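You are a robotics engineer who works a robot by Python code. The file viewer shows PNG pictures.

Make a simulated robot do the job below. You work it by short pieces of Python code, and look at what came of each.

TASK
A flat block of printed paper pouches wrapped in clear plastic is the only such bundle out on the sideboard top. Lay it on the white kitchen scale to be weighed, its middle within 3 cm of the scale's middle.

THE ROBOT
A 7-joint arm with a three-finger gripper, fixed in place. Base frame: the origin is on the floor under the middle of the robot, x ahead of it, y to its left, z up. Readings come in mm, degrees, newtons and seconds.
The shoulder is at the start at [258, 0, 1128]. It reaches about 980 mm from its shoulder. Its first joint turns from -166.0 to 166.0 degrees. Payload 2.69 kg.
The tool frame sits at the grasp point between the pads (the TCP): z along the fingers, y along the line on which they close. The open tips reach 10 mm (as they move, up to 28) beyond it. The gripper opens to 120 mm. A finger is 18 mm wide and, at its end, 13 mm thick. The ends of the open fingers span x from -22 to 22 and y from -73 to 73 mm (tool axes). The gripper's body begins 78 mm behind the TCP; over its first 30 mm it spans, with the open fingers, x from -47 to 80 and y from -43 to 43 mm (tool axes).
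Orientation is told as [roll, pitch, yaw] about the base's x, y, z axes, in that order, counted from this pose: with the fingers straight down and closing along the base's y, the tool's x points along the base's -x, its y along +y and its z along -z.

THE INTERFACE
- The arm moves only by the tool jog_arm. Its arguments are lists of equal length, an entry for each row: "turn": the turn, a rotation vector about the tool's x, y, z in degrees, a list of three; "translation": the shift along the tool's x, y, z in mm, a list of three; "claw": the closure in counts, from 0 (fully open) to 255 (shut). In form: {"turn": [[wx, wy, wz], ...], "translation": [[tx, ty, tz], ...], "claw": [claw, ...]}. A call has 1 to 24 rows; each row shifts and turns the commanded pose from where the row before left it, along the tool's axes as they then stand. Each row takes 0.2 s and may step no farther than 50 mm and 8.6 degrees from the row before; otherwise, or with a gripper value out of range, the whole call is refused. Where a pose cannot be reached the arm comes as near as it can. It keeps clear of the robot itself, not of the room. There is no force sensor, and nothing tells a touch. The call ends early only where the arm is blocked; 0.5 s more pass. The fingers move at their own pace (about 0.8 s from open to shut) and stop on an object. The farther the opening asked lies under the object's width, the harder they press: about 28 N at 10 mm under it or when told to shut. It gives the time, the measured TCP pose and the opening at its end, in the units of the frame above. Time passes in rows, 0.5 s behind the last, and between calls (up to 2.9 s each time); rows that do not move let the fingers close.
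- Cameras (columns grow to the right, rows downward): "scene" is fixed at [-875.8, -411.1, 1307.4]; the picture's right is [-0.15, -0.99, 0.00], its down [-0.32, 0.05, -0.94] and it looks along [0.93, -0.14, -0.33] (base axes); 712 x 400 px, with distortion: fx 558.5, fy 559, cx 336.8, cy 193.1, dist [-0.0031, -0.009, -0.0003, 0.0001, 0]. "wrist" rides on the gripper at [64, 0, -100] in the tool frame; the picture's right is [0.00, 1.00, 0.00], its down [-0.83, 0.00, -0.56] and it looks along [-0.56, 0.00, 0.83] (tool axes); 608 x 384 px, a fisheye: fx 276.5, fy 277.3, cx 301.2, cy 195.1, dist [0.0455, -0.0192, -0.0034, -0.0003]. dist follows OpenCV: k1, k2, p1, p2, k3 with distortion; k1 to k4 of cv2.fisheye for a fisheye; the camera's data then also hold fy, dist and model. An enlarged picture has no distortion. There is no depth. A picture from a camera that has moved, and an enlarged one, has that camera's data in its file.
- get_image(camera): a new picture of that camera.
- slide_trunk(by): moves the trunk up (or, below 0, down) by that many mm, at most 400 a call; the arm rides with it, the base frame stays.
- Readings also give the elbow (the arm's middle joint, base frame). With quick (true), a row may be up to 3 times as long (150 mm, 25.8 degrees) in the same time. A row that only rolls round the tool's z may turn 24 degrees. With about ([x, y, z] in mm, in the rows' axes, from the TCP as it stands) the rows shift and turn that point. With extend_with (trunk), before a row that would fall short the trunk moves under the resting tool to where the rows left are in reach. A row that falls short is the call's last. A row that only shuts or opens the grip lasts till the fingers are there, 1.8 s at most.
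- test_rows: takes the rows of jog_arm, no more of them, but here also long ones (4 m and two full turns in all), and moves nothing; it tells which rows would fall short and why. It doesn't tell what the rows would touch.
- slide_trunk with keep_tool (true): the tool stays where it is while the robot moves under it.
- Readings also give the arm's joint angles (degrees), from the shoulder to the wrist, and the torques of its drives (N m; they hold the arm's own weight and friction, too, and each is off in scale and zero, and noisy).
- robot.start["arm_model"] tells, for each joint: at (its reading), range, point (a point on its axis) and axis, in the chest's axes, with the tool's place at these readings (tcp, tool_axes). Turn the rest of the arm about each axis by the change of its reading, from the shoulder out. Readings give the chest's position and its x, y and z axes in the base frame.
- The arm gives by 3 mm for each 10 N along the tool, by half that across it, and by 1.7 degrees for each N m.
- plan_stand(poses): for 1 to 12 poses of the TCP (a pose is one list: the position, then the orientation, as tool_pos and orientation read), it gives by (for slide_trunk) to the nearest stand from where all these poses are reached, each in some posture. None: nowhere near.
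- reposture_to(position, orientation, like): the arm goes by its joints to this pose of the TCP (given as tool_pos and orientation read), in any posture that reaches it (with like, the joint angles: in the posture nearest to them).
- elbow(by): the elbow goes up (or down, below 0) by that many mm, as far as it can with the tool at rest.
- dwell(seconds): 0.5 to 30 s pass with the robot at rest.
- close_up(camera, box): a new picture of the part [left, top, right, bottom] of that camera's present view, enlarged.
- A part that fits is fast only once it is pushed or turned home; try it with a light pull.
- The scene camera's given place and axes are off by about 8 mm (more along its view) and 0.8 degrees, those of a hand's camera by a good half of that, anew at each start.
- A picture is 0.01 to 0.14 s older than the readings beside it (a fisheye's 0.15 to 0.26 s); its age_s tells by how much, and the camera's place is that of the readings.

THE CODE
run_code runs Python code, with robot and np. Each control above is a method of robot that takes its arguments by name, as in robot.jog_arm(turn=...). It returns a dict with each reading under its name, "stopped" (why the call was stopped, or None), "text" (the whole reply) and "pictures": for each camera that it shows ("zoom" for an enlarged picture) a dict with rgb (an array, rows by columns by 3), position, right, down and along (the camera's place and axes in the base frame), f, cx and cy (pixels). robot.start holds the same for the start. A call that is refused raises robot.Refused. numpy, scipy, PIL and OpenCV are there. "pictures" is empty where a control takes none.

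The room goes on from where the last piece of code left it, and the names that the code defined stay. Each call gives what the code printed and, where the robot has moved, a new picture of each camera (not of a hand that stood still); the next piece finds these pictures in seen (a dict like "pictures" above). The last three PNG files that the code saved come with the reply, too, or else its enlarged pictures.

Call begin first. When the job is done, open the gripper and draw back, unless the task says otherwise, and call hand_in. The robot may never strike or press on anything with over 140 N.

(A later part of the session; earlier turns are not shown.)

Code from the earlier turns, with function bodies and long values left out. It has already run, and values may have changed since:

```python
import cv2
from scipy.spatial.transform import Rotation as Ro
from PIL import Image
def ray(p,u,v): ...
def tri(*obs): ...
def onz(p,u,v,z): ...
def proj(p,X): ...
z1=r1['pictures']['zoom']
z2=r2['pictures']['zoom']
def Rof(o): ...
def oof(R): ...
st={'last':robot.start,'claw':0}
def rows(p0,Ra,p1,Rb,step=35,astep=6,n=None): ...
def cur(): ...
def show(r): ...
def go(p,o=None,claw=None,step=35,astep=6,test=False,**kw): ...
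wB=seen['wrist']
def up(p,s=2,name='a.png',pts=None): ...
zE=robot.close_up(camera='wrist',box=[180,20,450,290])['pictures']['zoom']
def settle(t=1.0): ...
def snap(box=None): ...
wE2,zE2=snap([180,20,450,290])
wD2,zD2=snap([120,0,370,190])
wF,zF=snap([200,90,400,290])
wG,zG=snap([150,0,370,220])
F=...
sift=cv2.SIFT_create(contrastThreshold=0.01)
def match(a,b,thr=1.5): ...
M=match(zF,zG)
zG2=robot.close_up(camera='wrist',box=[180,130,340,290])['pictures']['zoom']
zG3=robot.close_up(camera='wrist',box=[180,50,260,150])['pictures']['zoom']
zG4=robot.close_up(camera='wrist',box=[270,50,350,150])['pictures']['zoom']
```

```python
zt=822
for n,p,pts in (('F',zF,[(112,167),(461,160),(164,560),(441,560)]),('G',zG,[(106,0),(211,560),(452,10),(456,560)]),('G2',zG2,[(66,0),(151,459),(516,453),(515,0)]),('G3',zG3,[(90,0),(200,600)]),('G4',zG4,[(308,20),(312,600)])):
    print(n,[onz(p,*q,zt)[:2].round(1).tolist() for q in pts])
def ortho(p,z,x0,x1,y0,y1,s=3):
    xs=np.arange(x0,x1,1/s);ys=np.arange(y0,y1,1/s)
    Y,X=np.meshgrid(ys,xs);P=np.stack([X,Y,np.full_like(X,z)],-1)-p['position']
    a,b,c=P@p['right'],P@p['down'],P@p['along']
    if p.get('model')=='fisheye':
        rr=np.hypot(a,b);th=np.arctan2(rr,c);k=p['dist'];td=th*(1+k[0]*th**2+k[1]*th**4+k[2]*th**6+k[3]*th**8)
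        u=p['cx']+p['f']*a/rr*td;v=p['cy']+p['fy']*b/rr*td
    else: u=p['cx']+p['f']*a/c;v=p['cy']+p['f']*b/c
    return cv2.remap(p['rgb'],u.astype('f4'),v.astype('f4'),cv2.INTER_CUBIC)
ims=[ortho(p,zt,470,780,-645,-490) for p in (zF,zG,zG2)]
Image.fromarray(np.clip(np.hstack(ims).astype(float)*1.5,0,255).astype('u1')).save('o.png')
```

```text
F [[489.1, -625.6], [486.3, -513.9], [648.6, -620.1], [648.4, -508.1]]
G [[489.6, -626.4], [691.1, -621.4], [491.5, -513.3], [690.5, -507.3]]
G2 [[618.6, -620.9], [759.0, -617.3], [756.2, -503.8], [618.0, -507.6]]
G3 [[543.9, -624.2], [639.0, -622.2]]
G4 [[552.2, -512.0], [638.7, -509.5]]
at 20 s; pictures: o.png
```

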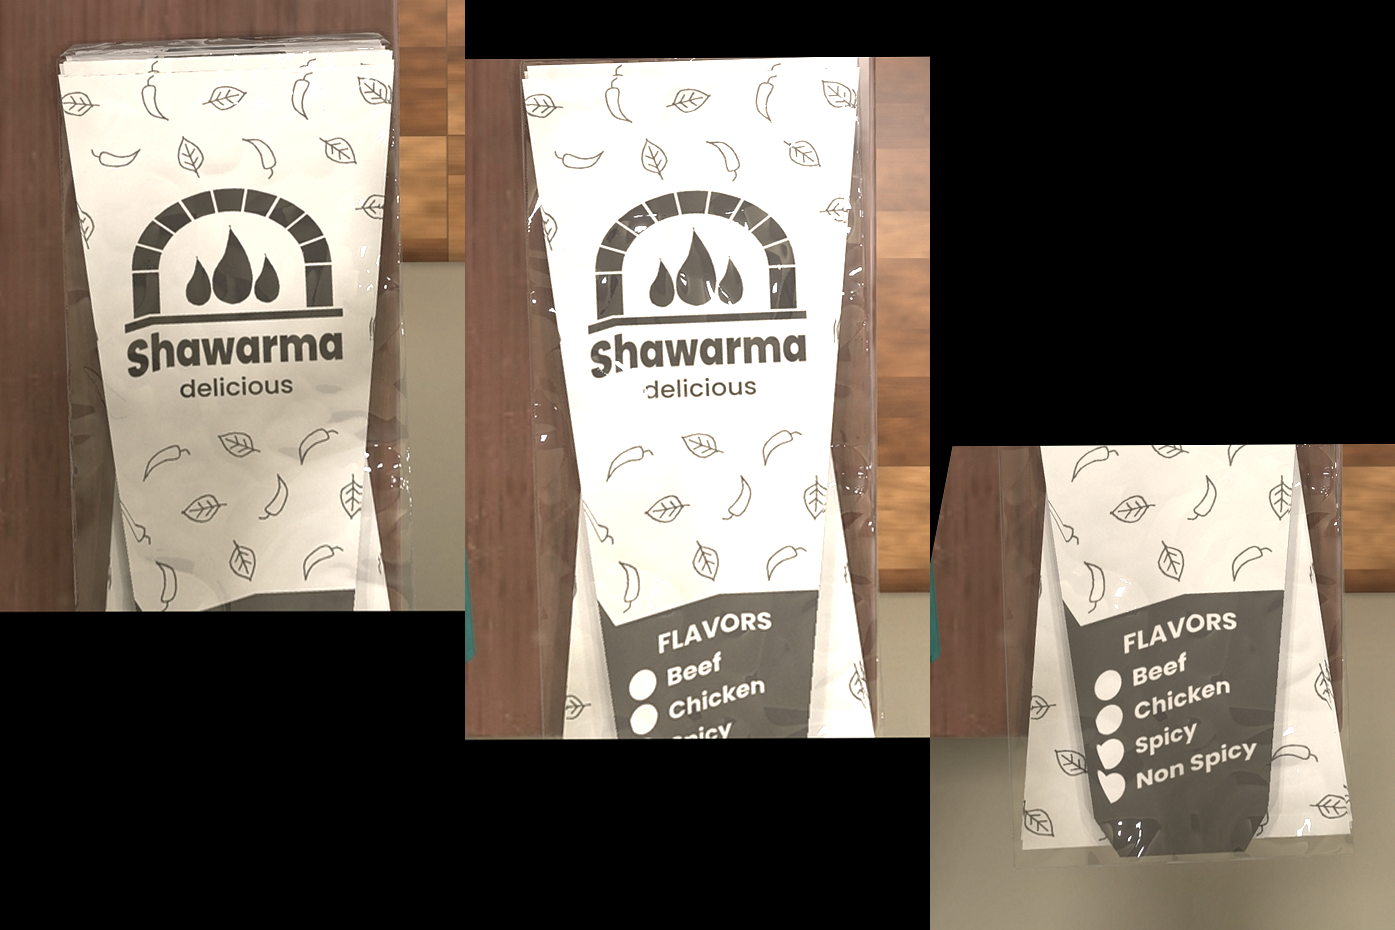

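```python
go([622,-565,845],[0,0,2],test=True)
r=go([622,-560,900],[0,0,2],step=20,astep=3)
r=go([622,-565.3,845],[0,0,2],step=12);settle()
wH,zHl=snap([110,130,230,250])
zHr=robot.close_up(camera='wrist',box=[380,120,500,240])['pictures']['zoom']
sH=robot.close_up(camera='scene',box=[265,120,385,215])['pictures']['zoom']
```

```text
every row is in reach
t 21.7 pos [622.4, -561.9, 900.7] ori [-0.3, 0.0, 1.8] grip 120.0 stop None 
  q [53.6, 59.0, -6.6, 64.6, 6.5, 56.4, -62.5] tau [-0.22, -27.26, -0.63, -7.58, -0.04, 0.03, -0.09] elbow [467.6, -287.3, 1296.3]
t 23.8 pos [621.5, -564.5, 846.4] ori [0.2, 0.1, 1.9] grip 120.0 stop None 
  q [54.2, 64.7, -5.9, 62.6, 6.7, 53.1, -62.7] tau [0.21, -27.98, -0.34, -7.6, -0.06, 0.25, -0.02] elbow [472.2, -301.5, 1262.5]
t 24.8 pos [621.5, -564.6, 846.5] ori [0.2, 0.1, 1.9] grip 120.0 stop None 
  q [54.3, 64.7, -5.9, 62.6, 6.7, 53.1, -62.7] tau [0.18, -27.99, -0.39, -7.7, -0.04, 0.14, -0.03] elbow [472.2, -301.5, 1262.5]
at 25 s; pictures: scene, wrist, 049_zoom.png, 050_zoom.png, 051_zoom.png
```

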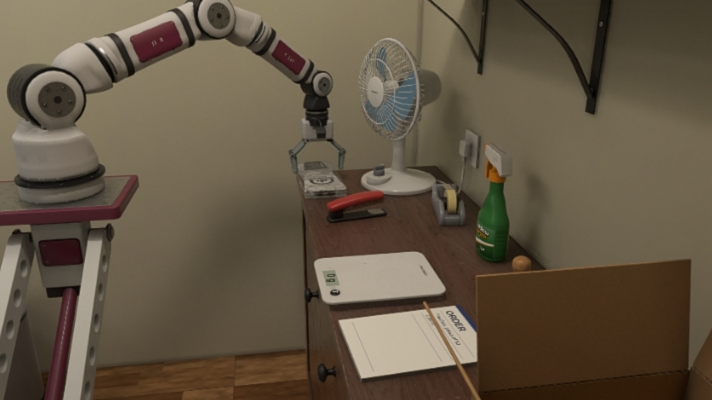

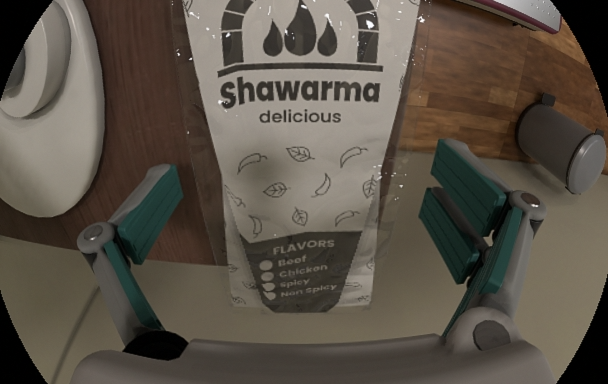

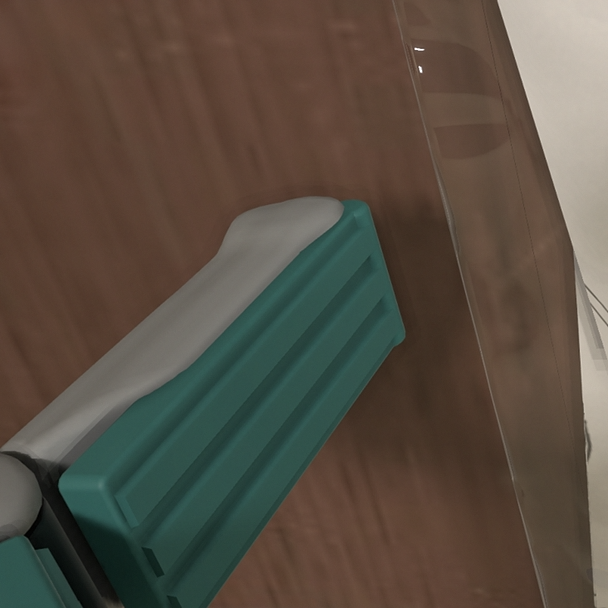

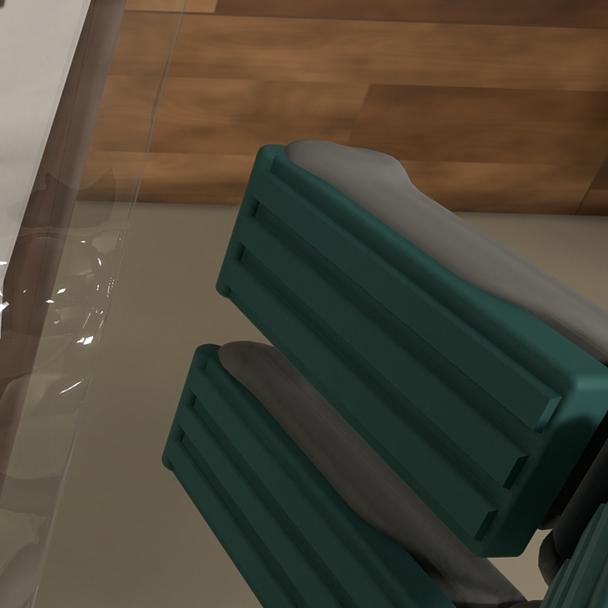

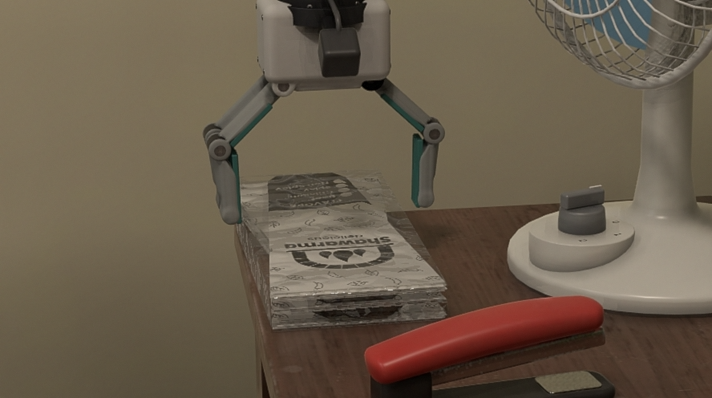

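```python
p,R=cur()
def tl(X): return R.T@(X-p)
ztip=p[2]-10
print('L tip',[tl(onz(zHl,*q,ztip)) for q in [(368,203),(405,336)]])
print('R tips',[tl(onz(zHr,*q,ztip)) for q in [(260,148),(217,290),(197,348),(163,463)]])
print('L wrap',[tl(onz(zHl,*q,822)) for q in [(393,0),(455,250),(540,600)]])
print('R wrap',[tl(onz(zHr,*q,822)) for q in [(184,10),(127,230),(37,600)]])
zH=robot.close_up(camera='wrist',box=[190,10,410,230])['pictures']['zoom']
for a in (zG,zF):
    M=match(zH,a,3);M=M[(M[:,2]>810)&(M[:,2]<835)];print(len(M),np.median(M[:,:4],0))
```

```text
L tip [array([  7.9, -57.5,   9.8]), array([ -9.8, -57.8,   9.8])]
R tips [array([21.2, 61.5, 10.3]), array([ 3.7, 61.8, 10.2]), array([-4.4, 61.6, 10.2]), array([-22.4,  62. ,  10.2])]
L wrap [array([ 26. , -55.8,  24.4]), array([ -6.3, -55.9,  24.3]), array([-71.5, -56.3,  24.2])]
R wrap [array([32.1, 56. , 24.8]), array([ 4.4, 56. , 24.7]), array([-62.8,  56.9,  24.6])]
112 [ 588.7 -565.5  819.2    1.2]
93 [ 587.1 -564.6  826.6    0.4]
at 25 s; pictures: 053_zoom.png
```

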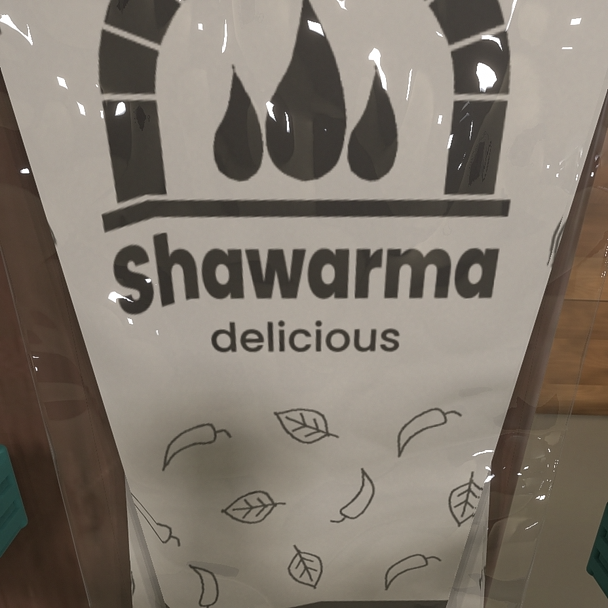

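```python
def rel(d,n=1,claw=None):
    p,R=cur()
    if claw is not None: st['claw']=claw
    t=(R.T@np.array(d,float)/n).tolist()
    r=robot.jog_arm(turn=[[0,0,0]]*n,translation=[t]*n,claw=[st['claw']]*n);st['last']=r
    if r['stopped']: print(r['text'])
    show(r);return r
rel([0.5,-2,-11],3);settle()
wI,zIl=snap([110,130,230,250])
zIr=robot.close_up(camera='wrist',box=[380,120,500,240])['pictures']['zoom']
```

```text
t 26.6 pos [620.5, -566.8, 834.0] ori [0.1, 0.1, 1.9] grip 120.0 stop None 
  q [54.5, 66.0, -5.8, 61.8, 6.7, 52.6, -62.9] tau [0.43, -28.03, -0.16, -7.48, -0.01, 0.05, -0.13] elbow [471.3, -307.3, 1255.4]
t 27.6 pos [621.8, -566.1, 834.3] ori [0.2, 0.1, 1.9] grip 120.0 stop None 
  q [54.4, 66.0, -5.8, 61.7, 6.7, 52.7, -62.8] tau [0.44, -27.8, -0.24, -7.52, -0.01, 0.09, -0.07] elbow [472.8, -307.8, 1253.6]
at 28 s; pictures: scene, wrist, 057_zoom.png, 058_zoom.png
```

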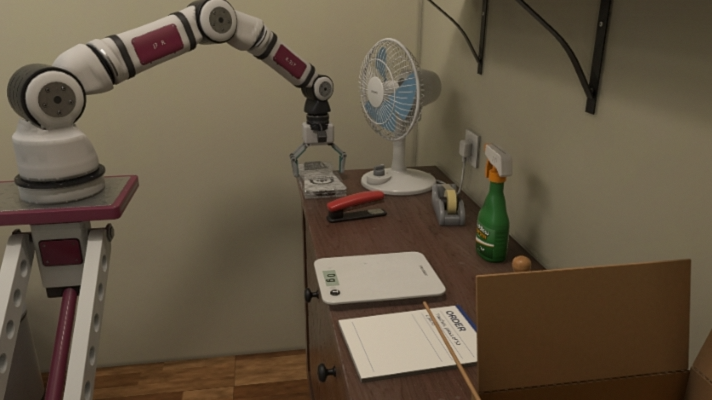

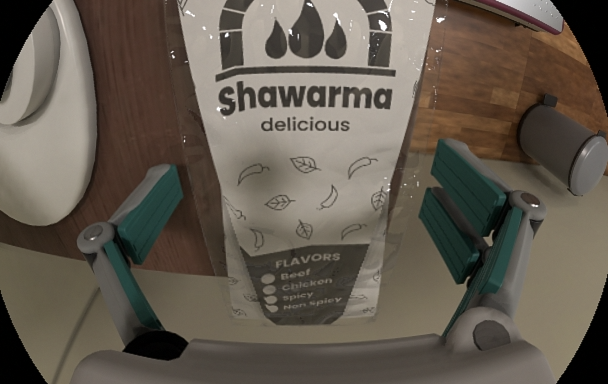

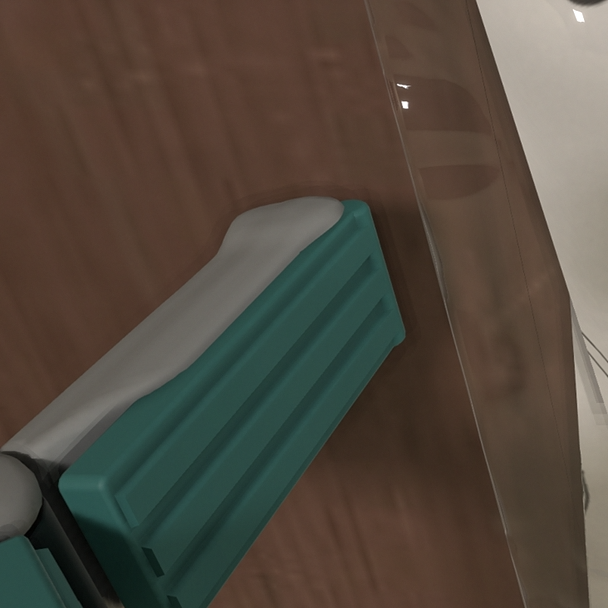

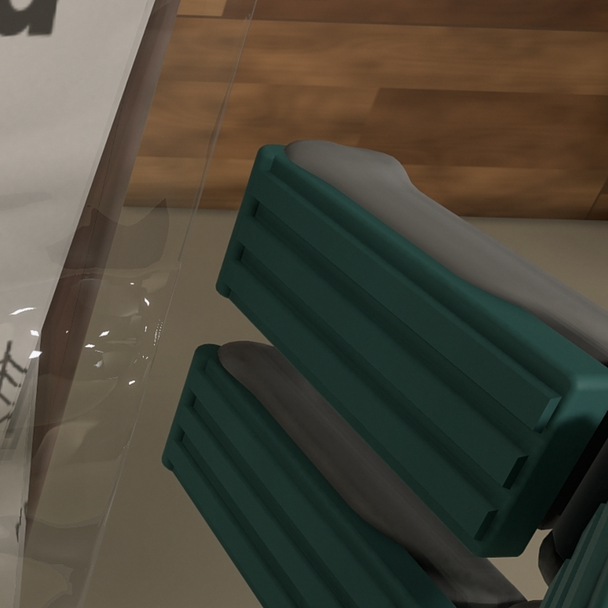

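```python
rel([0,0,-18],9);settle()
wJ,zJl=snap([110,130,230,250])
zJr=robot.close_up(camera='wrist',box=[380,120,500,240])['pictures']['zoom']
sJ=robot.close_up(camera='scene',box=[265,120,385,215])['pictures']['zoom']
```

```text
t 29.8 pos [621.6, -565.6, 815.4] ori [0.2, 0.1, 1.9] grip 120.0 stop None 
  q [54.5, 67.9, -5.7, 61.0, 6.7, 51.5, -62.8] tau [0.34, -28.82, -0.35, -7.47, -0.03, 0.06, -0.05] elbow [473.9, -310.2, 1240.5]
t 30.8 pos [621.7, -565.7, 815.8] ori [0.2, 0.1, 1.9] grip 120.0 stop None 
  q [54.5, 67.9, -5.7, 61.0, 6.7, 51.5, -62.8] tau [0.36, -27.9, -0.07, -7.49, -0.04, 0.12, -0.08] elbow [472.2, -311.5, 1237.9]
at 31 s; pictures: scene, wrist, 063_zoom.png, 064_zoom.png, 065_zoom.png
```

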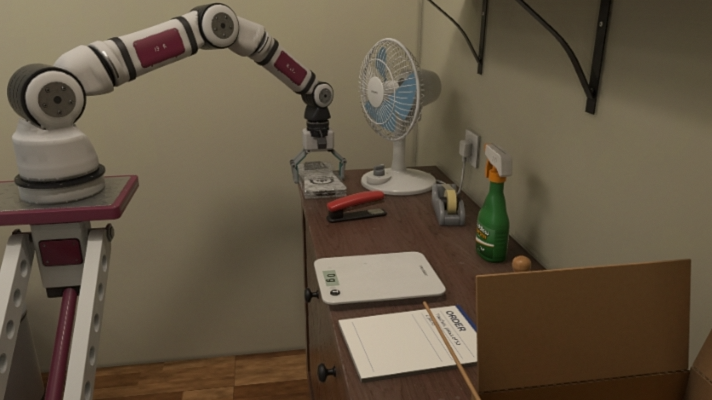

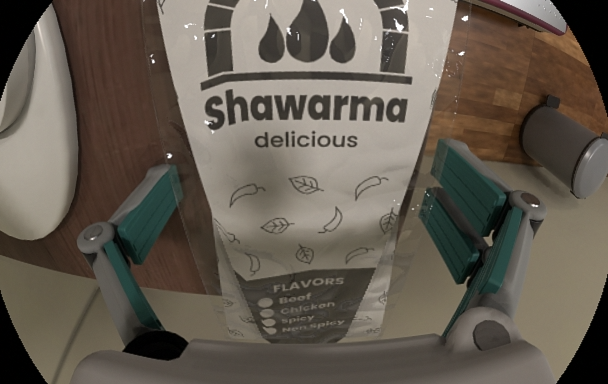

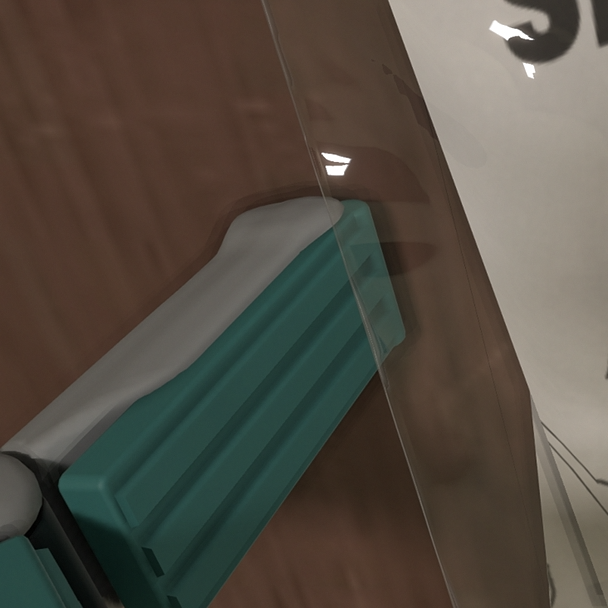

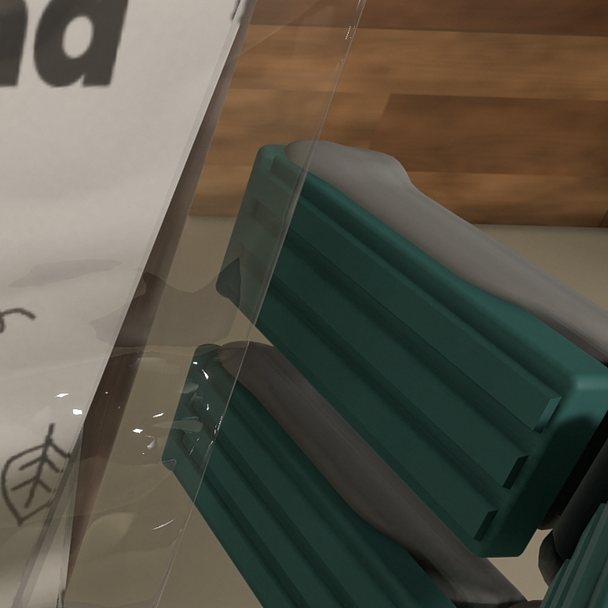

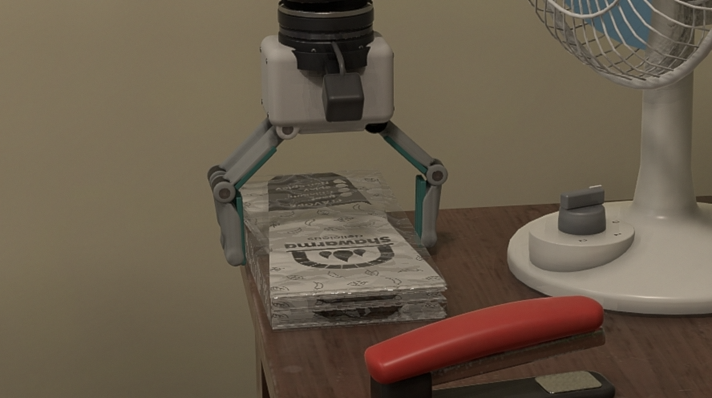

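```python
rel([0,0,0],1,claw=25);rel([0,0,0],2,claw=60);settle()
wK,zKl=snap([110,130,230,250])
sK=robot.close_up(camera='scene',box=[265,120,385,215])['pictures']['zoom']
```

```text
t 31.3 pos [621.5, -565.5, 815.7] ori [0.2, 0.1, 1.9] grip 112.0 stop None 
  q [54.5, 67.9, -5.7, 61.0, 6.7, 51.6, -62.8] tau [0.44, -27.4, -0.26, -7.66, 0.04, 0.14, -0.07] elbow [472.2, -311.5, 1237.9]
t 32.1 pos [621.2, -565.6, 815.8] ori [0.2, 0.1, 1.9] grip 112.0 stop None 
  q [54.5, 67.9, -5.7, 61.0, 6.7, 51.6, -62.7] tau [1.18, -27.48, -0.08, -7.26, 0.03, 0.2, -0.22] elbow [472.2, -311.5, 1237.9]
t 33.1 pos [621.2, -565.7, 815.8] ori [0.2, 0.1, 1.9] grip 112.0 stop None 
  q [54.5, 67.9, -5.7, 61.0, 6.8, 51.5, -62.8] tau [-0.39, -27.76, -0.9, -6.83, -0.15, -0.1, 0.08] elbow [472.2, -311.5, 1237.9]
at 33 s; pictures: scene, wrist, 071_zoom.png, 072_zoom.png
```

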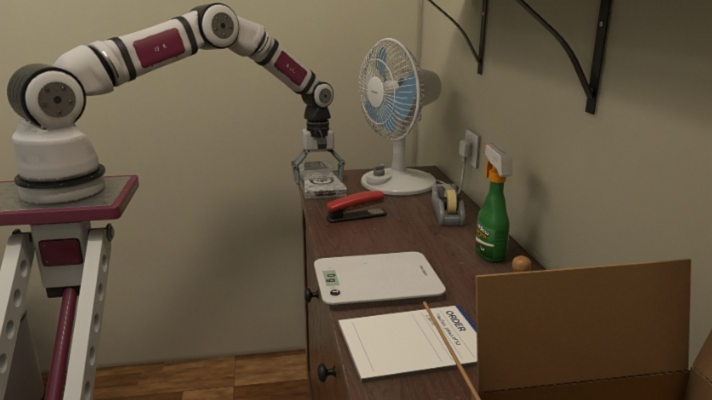

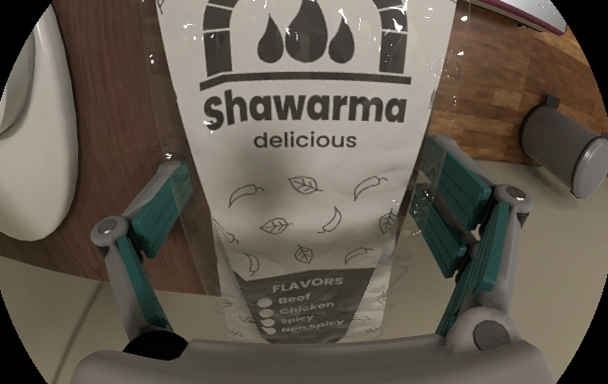

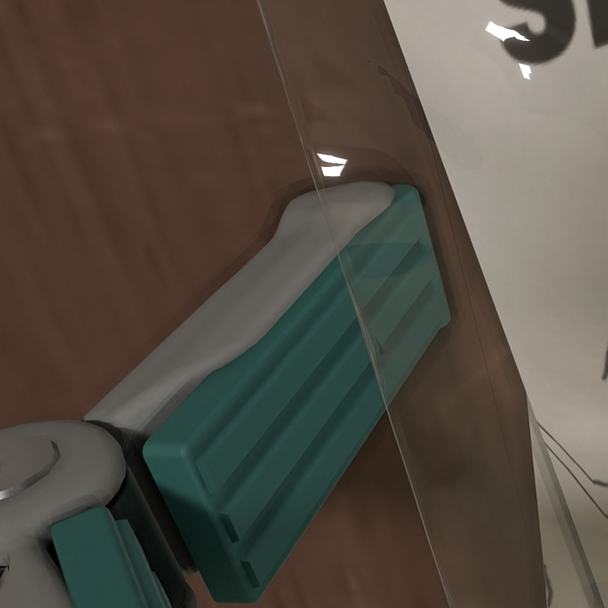

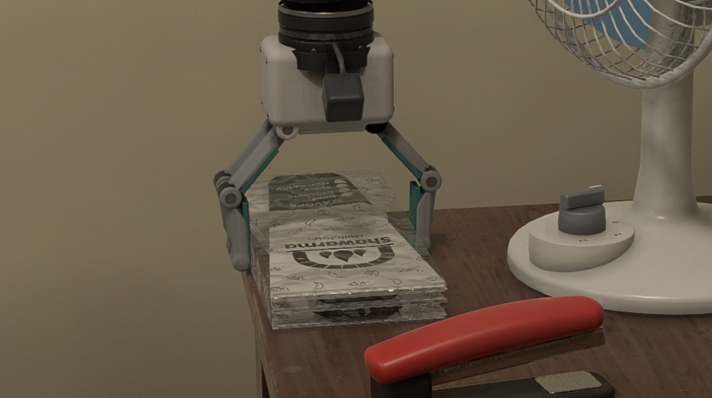

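```python
rel([0,0,30],6);settle()
wL=snap()
sL=robot.close_up(camera='scene',box=[265,120,385,215])['pictures']['zoom']
```

```text
t 34.8 pos [622.4, -566.0, 846.9] ori [0.3, 0.2, 1.9] grip 112.0 stop None 
  q [53.7, 64.8, -7.2, 62.1, 8.1, 53.8, -63.6] tau [0.48, -29.35, -0.9, -8.07, -0.13, 0.05, -0.09] elbow [473.9, -302.2, 1260.8]
t 35.8 pos [621.9, -566.2, 846.8] ori [0.3, 0.2, 1.9] grip 112.0 stop None 
  q [53.8, 64.8, -7.2, 62.1, 8.1, 53.7, -63.6] tau [0.23, -29.3, -0.79, -8.33, -0.05, 0.09, -0.05] elbow [473.9, -302.2, 1260.8]
at 36 s; pictures: scene, wrist, 077_zoom.png
```

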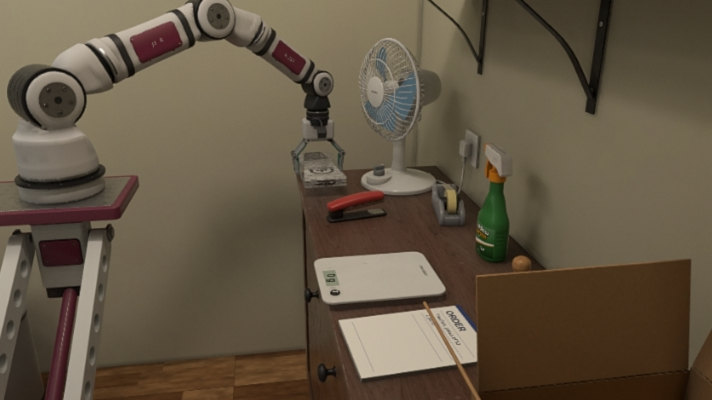

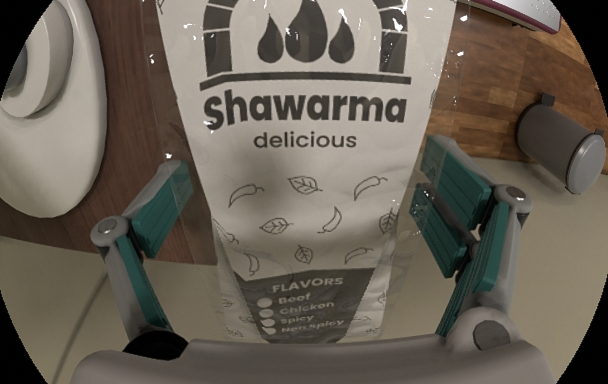

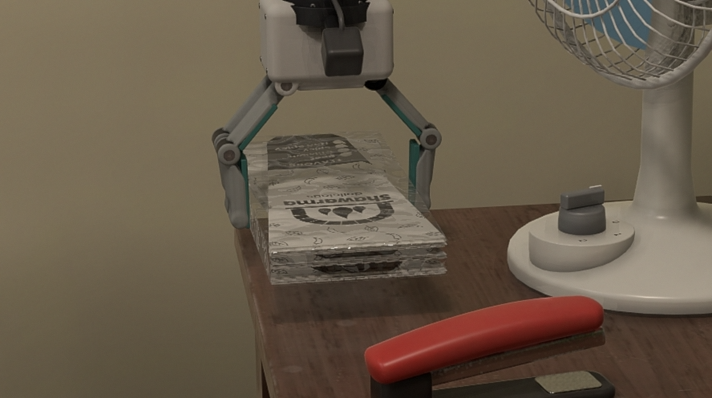

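```python
zs=815
for p,pts in ((zD2,[(85,61),(510,61),(46,115),(131,430),(180,464),(500,463),(554,115),(538,430)]),(zE2,[(135,160),(490,157),(99,205),(127,428),(165,462),(450,459),(529,205),(490,425)])):
    P=np.array([onz(p,*q,zs) for q in pts]);print(P[:,:2].round(1).tolist())
    print('centre',(P[[0,1,4,5],0].mean(),P[[2,3,6,7],1].mean()))
print('stapler top',tri((z1,535,226),(wB,130,76)))
r=go([615,-566,940],[0,0,2],step=15)
go([15,-608,940],[0,0,0],step=30,test=True)
r=go([320,-575,940],[0,0,1],step=25)
r=go([15,-608,930],[0,0,0],step=25);settle()
sM=robot.close_up(camera='scene',box=[285,180,485,330])['pictures']['zoom']
```

```text
[[-68.3, -695.6], [-69.0, -518.7], [-50.7, -717.8], [82.8, -717.6], [101.5, -695.4], [100.6, -516.8], [-51.5, -498.9], [82.4, -496.7]]
centre (np.float64(16.182342625229), np.float64(-607.7494890426441))
[[-68.7, -696.5], [-70.4, -521.8], [-48.1, -717.0], [78.2, -716.6], [101.8, -695.2], [99.0, -516.3], [-48.6, -498.0], [75.3, -495.5]]
centre (np.float64(15.431654971408136), np.float64(-606.7992896343119))
stapler top (array([ 347.7, -686.2,  871.4]), array([11.1, 11.1]))
t 37.5 pos [615.4, -565.9, 938.5] ori [-0.1, 0.0, 2.2] grip 112.0 stop None 
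  q [54.1, 56.0, -7.5, 64.1, 7.1, 60.3, -64.0] tau [-0.29, -28.93, -0.65, -8.48, -0.03, 0.13, -0.03] elbow [457.6, -282.1, 1316.8]
every row is in reach
t 40.4 pos [318.4, -575.7, 939.9] ori [-0.1, -0.3, 0.8] grip 112.0 stop None 
  q [79.8, 43.4, -6.5, 89.9, 6.5, 47.0, -89.9] tau [-0.25, -24.55, -0.72, -8.35, -0.06, 0.19, -0.06] elbow [305.8, -293.3, 1384.5]
t 44.1 pos [17.3, -609.5, 930.2] ori [0.2, 0.1, 0.4] grip 112.0 stop None 
  q [107.8, 54.6, -7.2, 68.6, 6.8, 57.2, -116.1] tau [0.29, -28.44, -0.9, -8.77, -0.15, 0.1, -0.03] elbow [150.7, -323.2, 1323.7]
t 45.1 pos [17.2, -609.4, 930.3] ori [0.2, 0.1, 0.4] grip 112.0 stop None 
  q [107.8, 54.6, -7.2, 68.6, 6.8, 57.2, -116.1] tau [0.5, -27.59, -0.86, -8.73, -0.03, 0.13, -0.1] elbow [150.7, -323.2, 1323.7]
at 45 s; pictures: scene, wrist, 084_zoom.png
```

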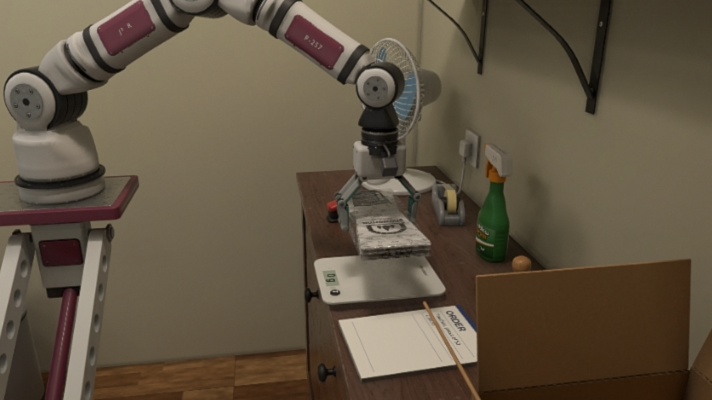

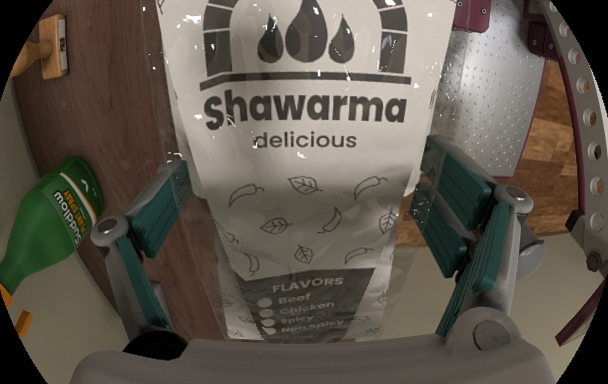

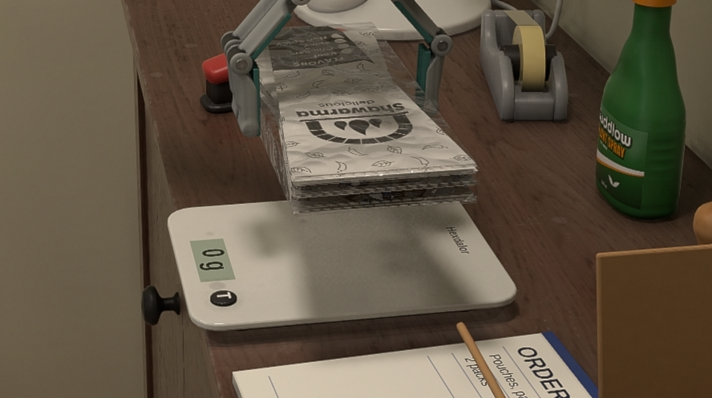

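```python
from scipy.optimize import least_squares
# correct the scene camera using points measured with the wrist camera
obs=[(z2,293,140,onz(zE2,329,406.5,816)),(z2,167,259,onz(zE2,482,221,818)),(z2,168,167,onz(zE2,438,377.5,816)),(z2,115,171,onz(zE2,479,377,816)),(z2,186,231,onz(zE2,451,271,816)),(z2,132,235,onz(zE2,496,271,816)),(z2,521,151,onz(zE2,158.5,364,816)),
(z1,199,222,np.array([487,-513.5,821])),(z1,384,213,np.array([490,-626,821])),(z1,154,99,np.array([756,-504,821])),(z1,326,92,np.array([759,-617,821]))]
def corr(p,x):
    q=dict(p);Rr=Ro.from_rotvec(np.radians(x[3:])).as_matrix();q['position']=p['position']+x[:3]
    for k in ('right','down','along'): q[k]=Rr@p[k]
    return q
f=lambda x:np.concatenate([np.concatenate([(proj(corr(p,x),X)-[u,v])/3 for p,u,v,X in obs]),x[:3]/8,x[3:]/0.8])
sol=least_squares(f,np.zeros(6));xs=sol.x;print(xs,sol.fun)
z2c=corr(z2,xs)
print('pad corner +y',tri((z2c,183,378),(zE2,506,64)))
print('pad corner blue',tri((z2c,686,314),(zE2,72,101)))
o,d=ray(z2c,542,301)
pts=[o+d*(x-o[0])/d[0] for x in (-80,-100,-120,-140,-160,-200,-250)]
print(np.array(pts));up(wE2,2,'e.png',pts)
```

```text
[-10.    1.1  -7.8   0.2   0.3   0.6] [ 0.5 -0.2  0.5 -0.  -1.  -0.1 -0.9 -0.1  0.4  0.3 -0.4  0.2  0.1  0.2
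  0.9  0.7  1.9  0.2  0.6 -0.4 -2.8 -0.6 -1.2  0.1 -1.   0.2  0.4  0.7]
pad corner +y (array([-110.7, -517.9,  805.5]), array([0.3, 0.3]))
pad corner blue (array([ -94.7, -725.9,  807.1]), array([0.6, 0.6]))
[[ -80.  -669.7  808.9]
 [-100.  -663.2  821.1]
 [-120.  -656.8  833.3]
 [-140.  -650.4  845.4]
 [-160.  -643.9  857.6]
 [-200.  -631.   882. ]
 [-250.  -614.9  912.4]]
at 45 s; pictures: e.png
```

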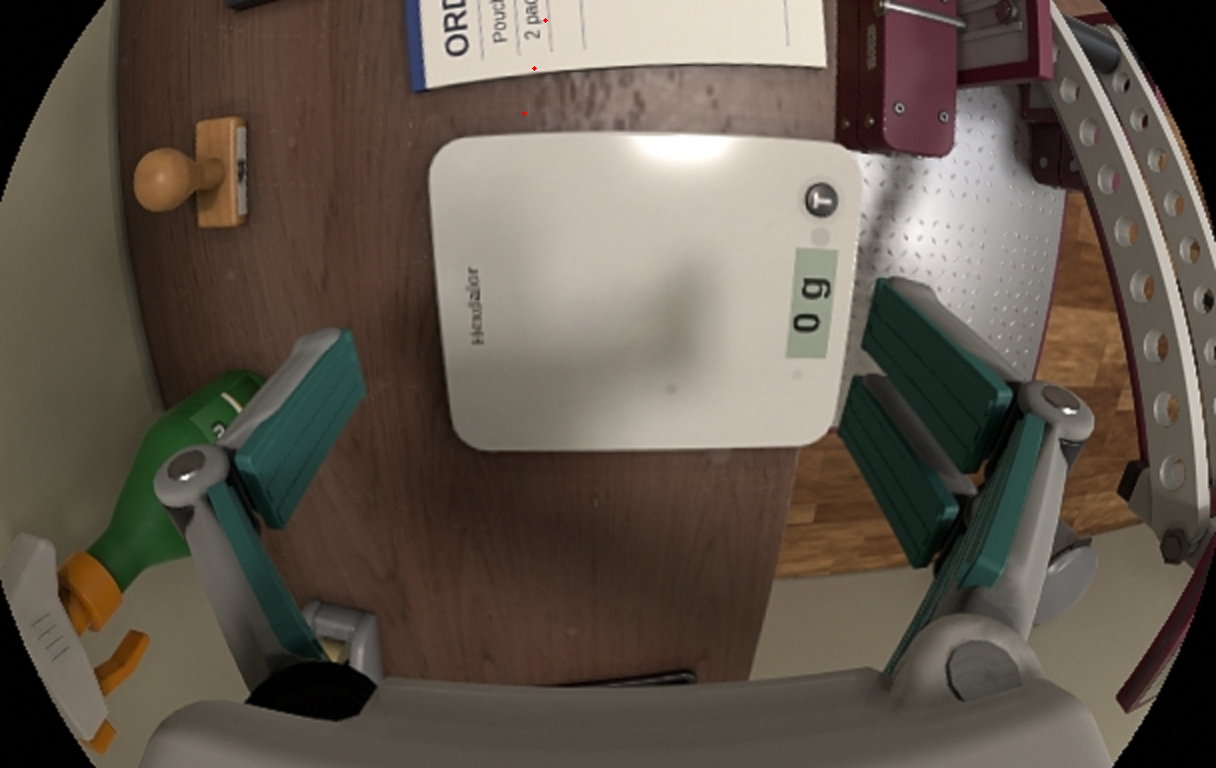

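```python
r=go([17,-608,860],[0,0,0],step=14)
r=go([17,-608,840],[0,0,0],step=5);settle()
sN=robot.close_up(camera='scene',box=[300,225,460,315])['pictures']['zoom']
```

```text
t 46.6 pos [16.1, -606.6, 859.2] ori [-0.1, 0.3, -0.1] grip 112.0 stop None 
  q [108.3, 60.3, -6.5, 69.6, 7.3, 50.2, -116.0] tau [-0.19, -28.84, -0.69, -8.21, -0.07, -0.01, -0.05] elbow [142.2, -337.2, 1289.4]
t 47.8 pos [18.1, -607.6, 840.0] ori [-0.1, -0.4, 0.0] grip 112.0 stop None 
  q [108.6, 62.4, -6.0, 68.7, 7.5, 49.2, -116.2] tau [0.46, -28.87, -0.41, -8.14, -0.03, 0.0, -0.08] elbow [138.7, -346.2, 1272.6]
t 48.8 pos [17.9, -607.6, 840.4] ori [-0.2, -0.2, -0.2] grip 112.0 stop None 
  q [108.6, 62.4, -6.0, 68.7, 7.5, 49.2, -116.2] tau [0.05, -28.45, -0.54, -7.82, -0.06, 0.07, -0.1] elbow [138.7, -346.2, 1272.6]
at 49 s; pictures: scene, wrist, 089_zoom.png
```

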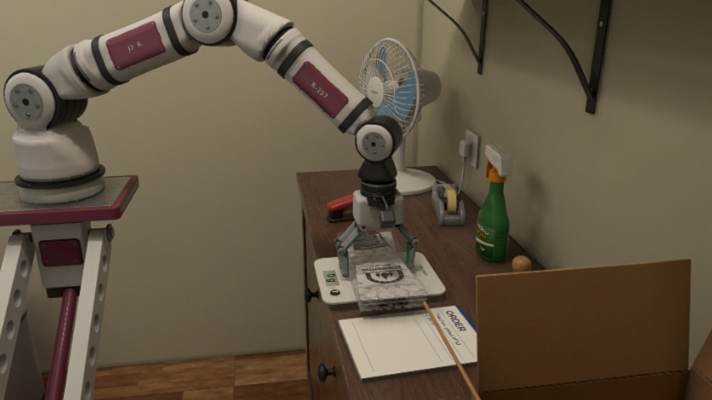

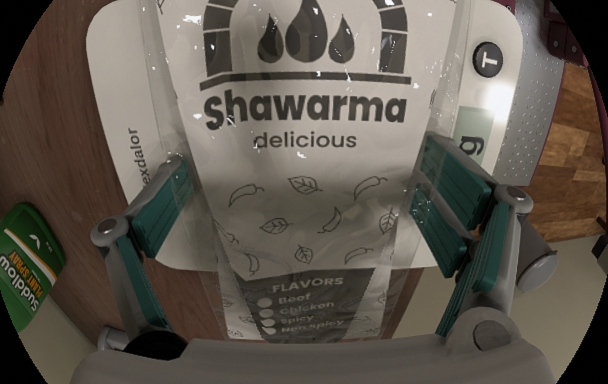

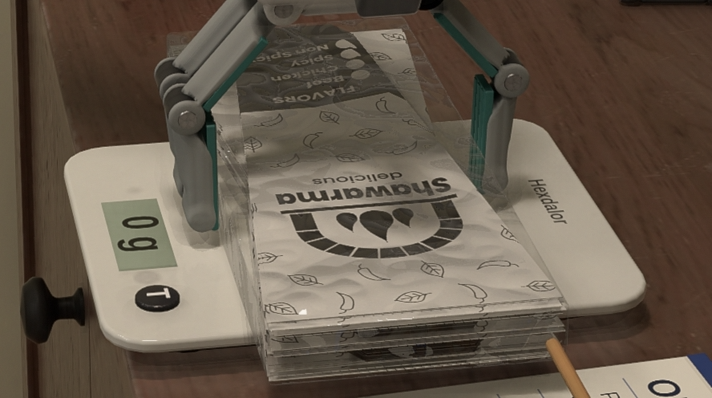

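```python
ims=[]
for dz in (-3,-2):
    rel([0,0,dz],2);settle()
    ims.append(robot.close_up(camera='scene',box=[300,225,460,315])['pictures']['zoom'])
```

```text
t 49.6 pos [16.8, -608.1, 838.3] ori [-0.2, -0.2, -0.2] grip 112.0 stop None 
  q [108.6, 62.6, -5.9, 68.8, 7.5, 48.9, -116.2] tau [-0.08, -29.27, -0.67, -7.79, -0.01, 0.0, -0.07] elbow [139.8, -345.6, 1275.1]
t 50.6 pos [16.9, -608.1, 838.4] ori [-0.2, -0.2, -0.2] grip 112.0 stop None 
  q [108.6, 62.6, -5.9, 68.8, 7.5, 48.9, -116.2] tau [0.41, -28.51, -0.77, -7.74, -0.01, 0.11, -0.06] elbow [139.8, -345.6, 1275.1]
t 51.2 pos [18.6, -609.0, 836.1] ori [-0.2, -0.2, -0.2] grip 112.0 stop None 
  q [108.6, 62.8, -5.9, 68.7, 7.5, 48.8, -116.2] tau [0.3, -29.01, -0.26, -7.55, 0.01, 0.01, -0.09] elbow [137.6, -347.0, 1273.5]
t 52.2 pos [18.6, -608.9, 836.3] ori [-0.2, -0.2, -0.2] grip 112.0 stop None 
  q [108.6, 62.8, -5.9, 68.7, 7.5, 48.8, -116.2] tau [0.54, -28.45, -0.71, -7.98, -0.07, 0.12, -0.04] elbow [137.6, -347.0, 1273.5]
at 52 s; pictures: scene, wrist, 093_zoom.png, 096_zoom.png
```

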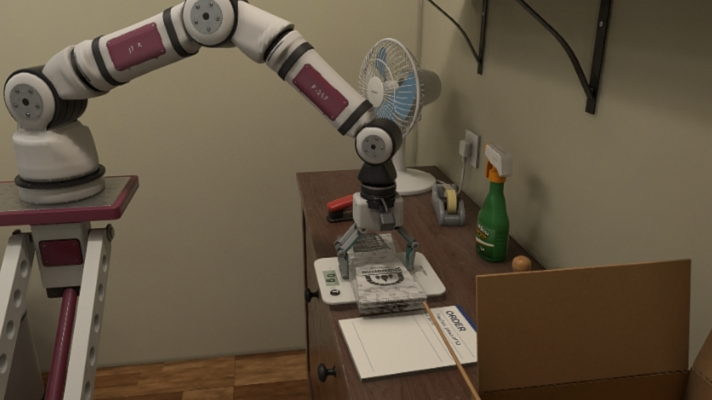

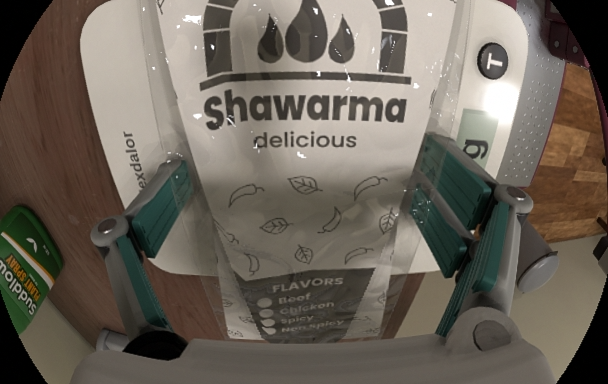

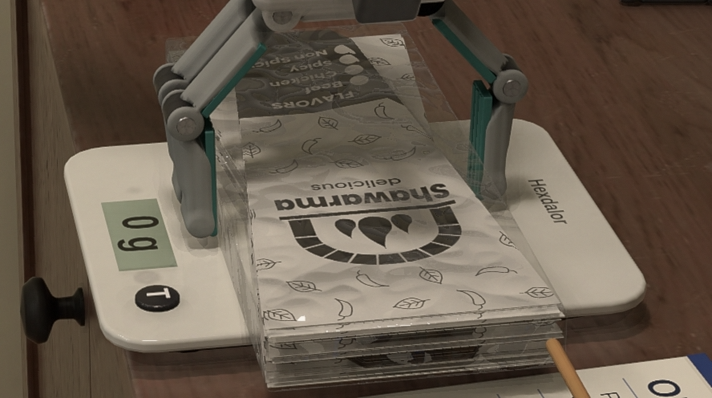

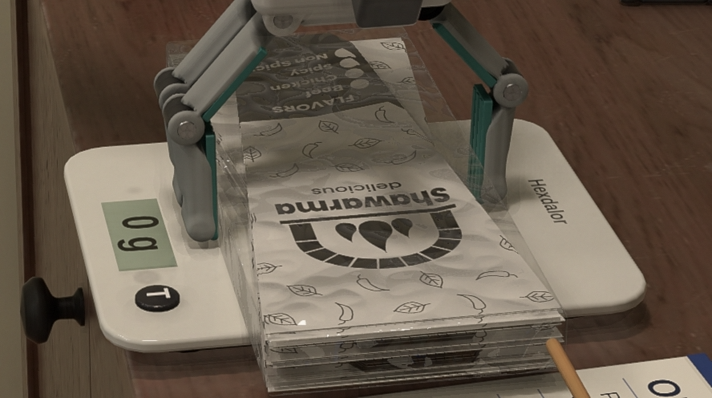

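```python
rel([0,0,-3],3);settle()
z=robot.close_up(camera='scene',box=[300,225,460,315])['pictures']['zoom']
```

```text
t 53.0 pos [17.6, -607.4, 834.8] ori [0.0, 0.1, 0.0] grip 112.0 stop None 
  q [108.3, 63.0, -6.2, 68.5, 7.3, 48.8, -115.9] tau [1.64, -25.3, -0.19, -6.53, 0.19, 0.05, -0.09] elbow [138.0, -347.7, 1272.5]
t 54.0 pos [17.6, -607.2, 834.7] ori [0.1, 0.0, 0.1] grip 112.0 stop None 
  q [108.3, 63.1, -6.2, 68.4, 7.3, 49.0, -115.9] tau [0.56, -25.24, -0.15, -6.68, 0.15, 0.16, -0.12] elbow [138.0, -347.7, 1272.5]
at 54 s; pictures: scene, wrist, 100_zoom.png
```

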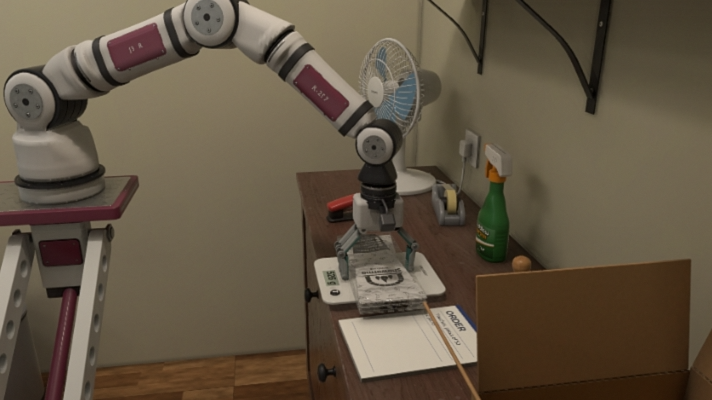

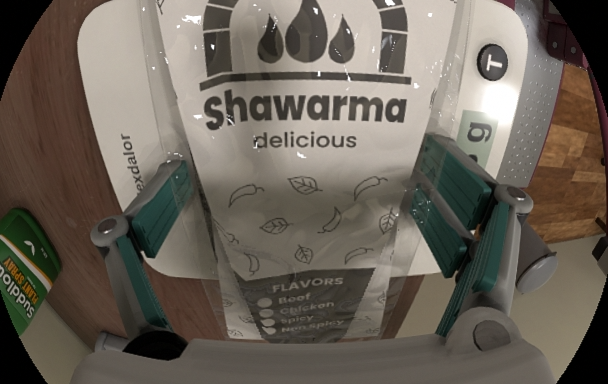

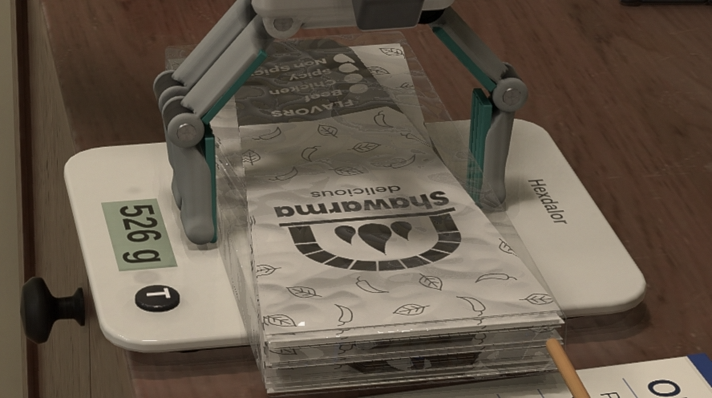

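```python
rel([0,0,0],2,claw=0);settle(0.6)
assert st['last']['grip_width']>119
rel([0,0,28],7)
rel([0,0,60],4)
r=go([0,-608,1010],[0,15,0],step=20,astep=4);settle(1.5)
wP,zP=snap([160,10,440,290])
z=robot.close_up(camera='scene',box=[300,225,460,315])['pictures']['zoom']
```

```text
t 54.8 pos [18.7, -609.3, 832.0] ori [0.2, -0.5, 0.0] grip 120.0 stop None 
  q [108.7, 63.4, -5.9, 67.9, 7.5, 49.3, -116.2] tau [0.88, -28.0, -0.46, -7.16, 0.06, 0.07, -0.17] elbow [138.1, -344.9, 1268.0]
t 55.4 pos [18.6, -609.3, 832.2] ori [0.2, -0.5, 0.0] grip 120.0 stop None 
  q [108.7, 63.4, -5.9, 67.9, 7.5, 49.3, -116.2] tau [0.41, -27.39, -0.68, -7.17, -0.08, 0.14, -0.06] elbow [138.1, -344.9, 1268.0]
t 57.1 pos [17.9, -608.0, 859.9] ori [0.1, -0.5, 0.0] grip 120.0 stop None 
  q [108.6, 60.7, -6.0, 68.7, 7.2, 51.2, -116.1] tau [-0.15, -26.53, -0.55, -7.47, -0.05, 0.1, -0.07] elbow [138.0, -338.4, 1284.8]
t 58.3 pos [18.1, -609.6, 919.6] ori [0.2, -0.5, -0.1] grip 120.0 stop None 
  q [108.5, 55.5, -6.2, 68.6, 6.6, 56.5, -115.6] tau [0.27, -25.87, -0.41, -8.3, -0.1, 0.11, -0.09] elbow [143.5, -326.1, 1317.9]
t 59.8 pos [-1.3, -606.4, 1010.5] ori [-0.3, 14.9, -0.2] grip 120.0 stop None 
  q [99.8, 47.3, -15.2, 71.5, -3.3, 56.9, -108.0] tau [0.01, -24.91, -1.96, -8.26, -0.4, 0.02, -0.16] elbow [194.4, -307.0, 1366.2]
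t 61.3 pos [-1.0, -606.5, 1010.4] ori [-0.2, 14.9, -0.2] grip 120.0 stop None 
  q [99.7, 47.3, -15.2, 71.5, -3.3, 56.9, -108.0] tau [0.4, -25.18, -2.02, -8.86, -0.44, -0.05, -0.07] elbow [194.4, -307.0, 1366.2]
at 61 s; pictures: scene, wrist, 109_zoom.png, 110_zoom.png
```

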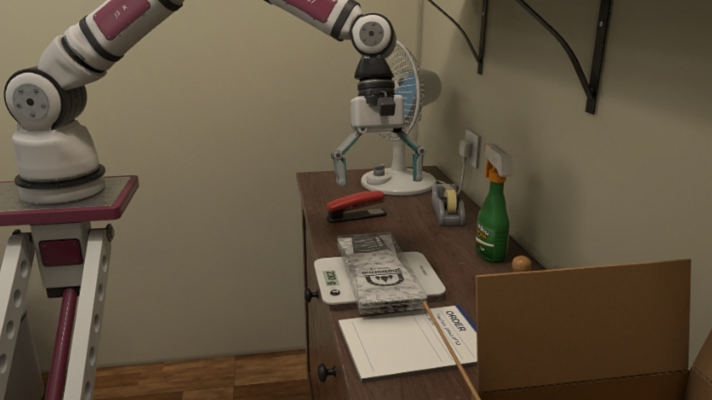

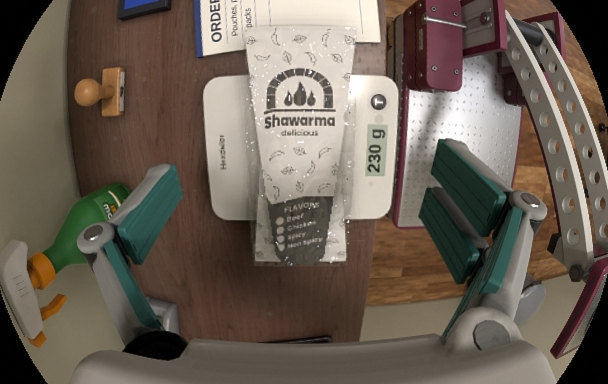

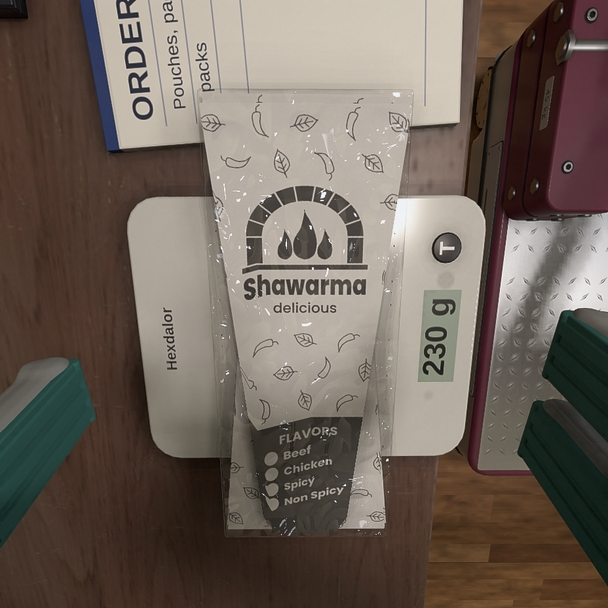

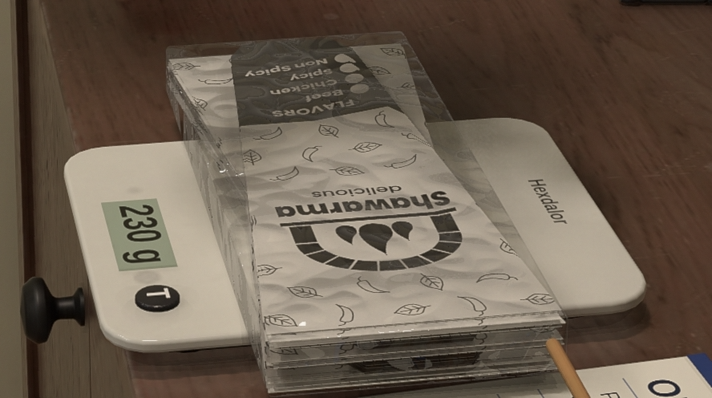

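```python
B=np.array([onz(zP,*q,839) for q in [(197,90),(414,90),(224,537),(387,536)]])
S=np.array([onz(zP,*q,816) for q in [(155,197),(462,196),(175,457),(440,455),(127,225),(148,430),(485,220),(464,430)]])
cb=B.mean(0)[:2];cs=np.array([S[:4,0].mean(),S[4:,1].mean()]);print(B,cb,cs,np.linalg.norm(cb-cs))
r=go([150,-430,1060],[0,0,0]);settle(2)
z=robot.close_up(camera='scene',box=[280,150,540,330])['pictures']['zoom']
```

```text
[[-116.9 -664.8  839. ]
 [-117.3 -552.2  839. ]
 [ 152.5 -665.   839. ]
 [ 150.9 -550.2  839. ]] [  17.3 -608. ] [  15.5 -608. ] 1.8157823189051054
t 63.8 pos [148.6, -428.3, 1059.2] ori [-0.2, 0.3, 0.2] grip 120.0 stop None 
  q [93.6, 17.3, -12.6, 113.5, 4.6, 49.4, -108.7] tau [0.13, -15.35, -0.32, -7.48, -0.07, 0.05, -0.04] elbow [244.0, -151.4, 1490.8]
t 65.8 pos [149.1, -428.0, 1059.7] ori [-0.2, 0.3, 0.2] grip 120.0 stop None 
  q [93.5, 17.2, -12.6, 113.5, 4.6, 49.4, -108.7] tau [0.26, -15.4, -0.2, -7.46, -0.06, 0.04, -0.06] elbow [238.5, -149.9, 1491.8]
at 66 s; pictures: scene, wrist, 114_zoom.png
```

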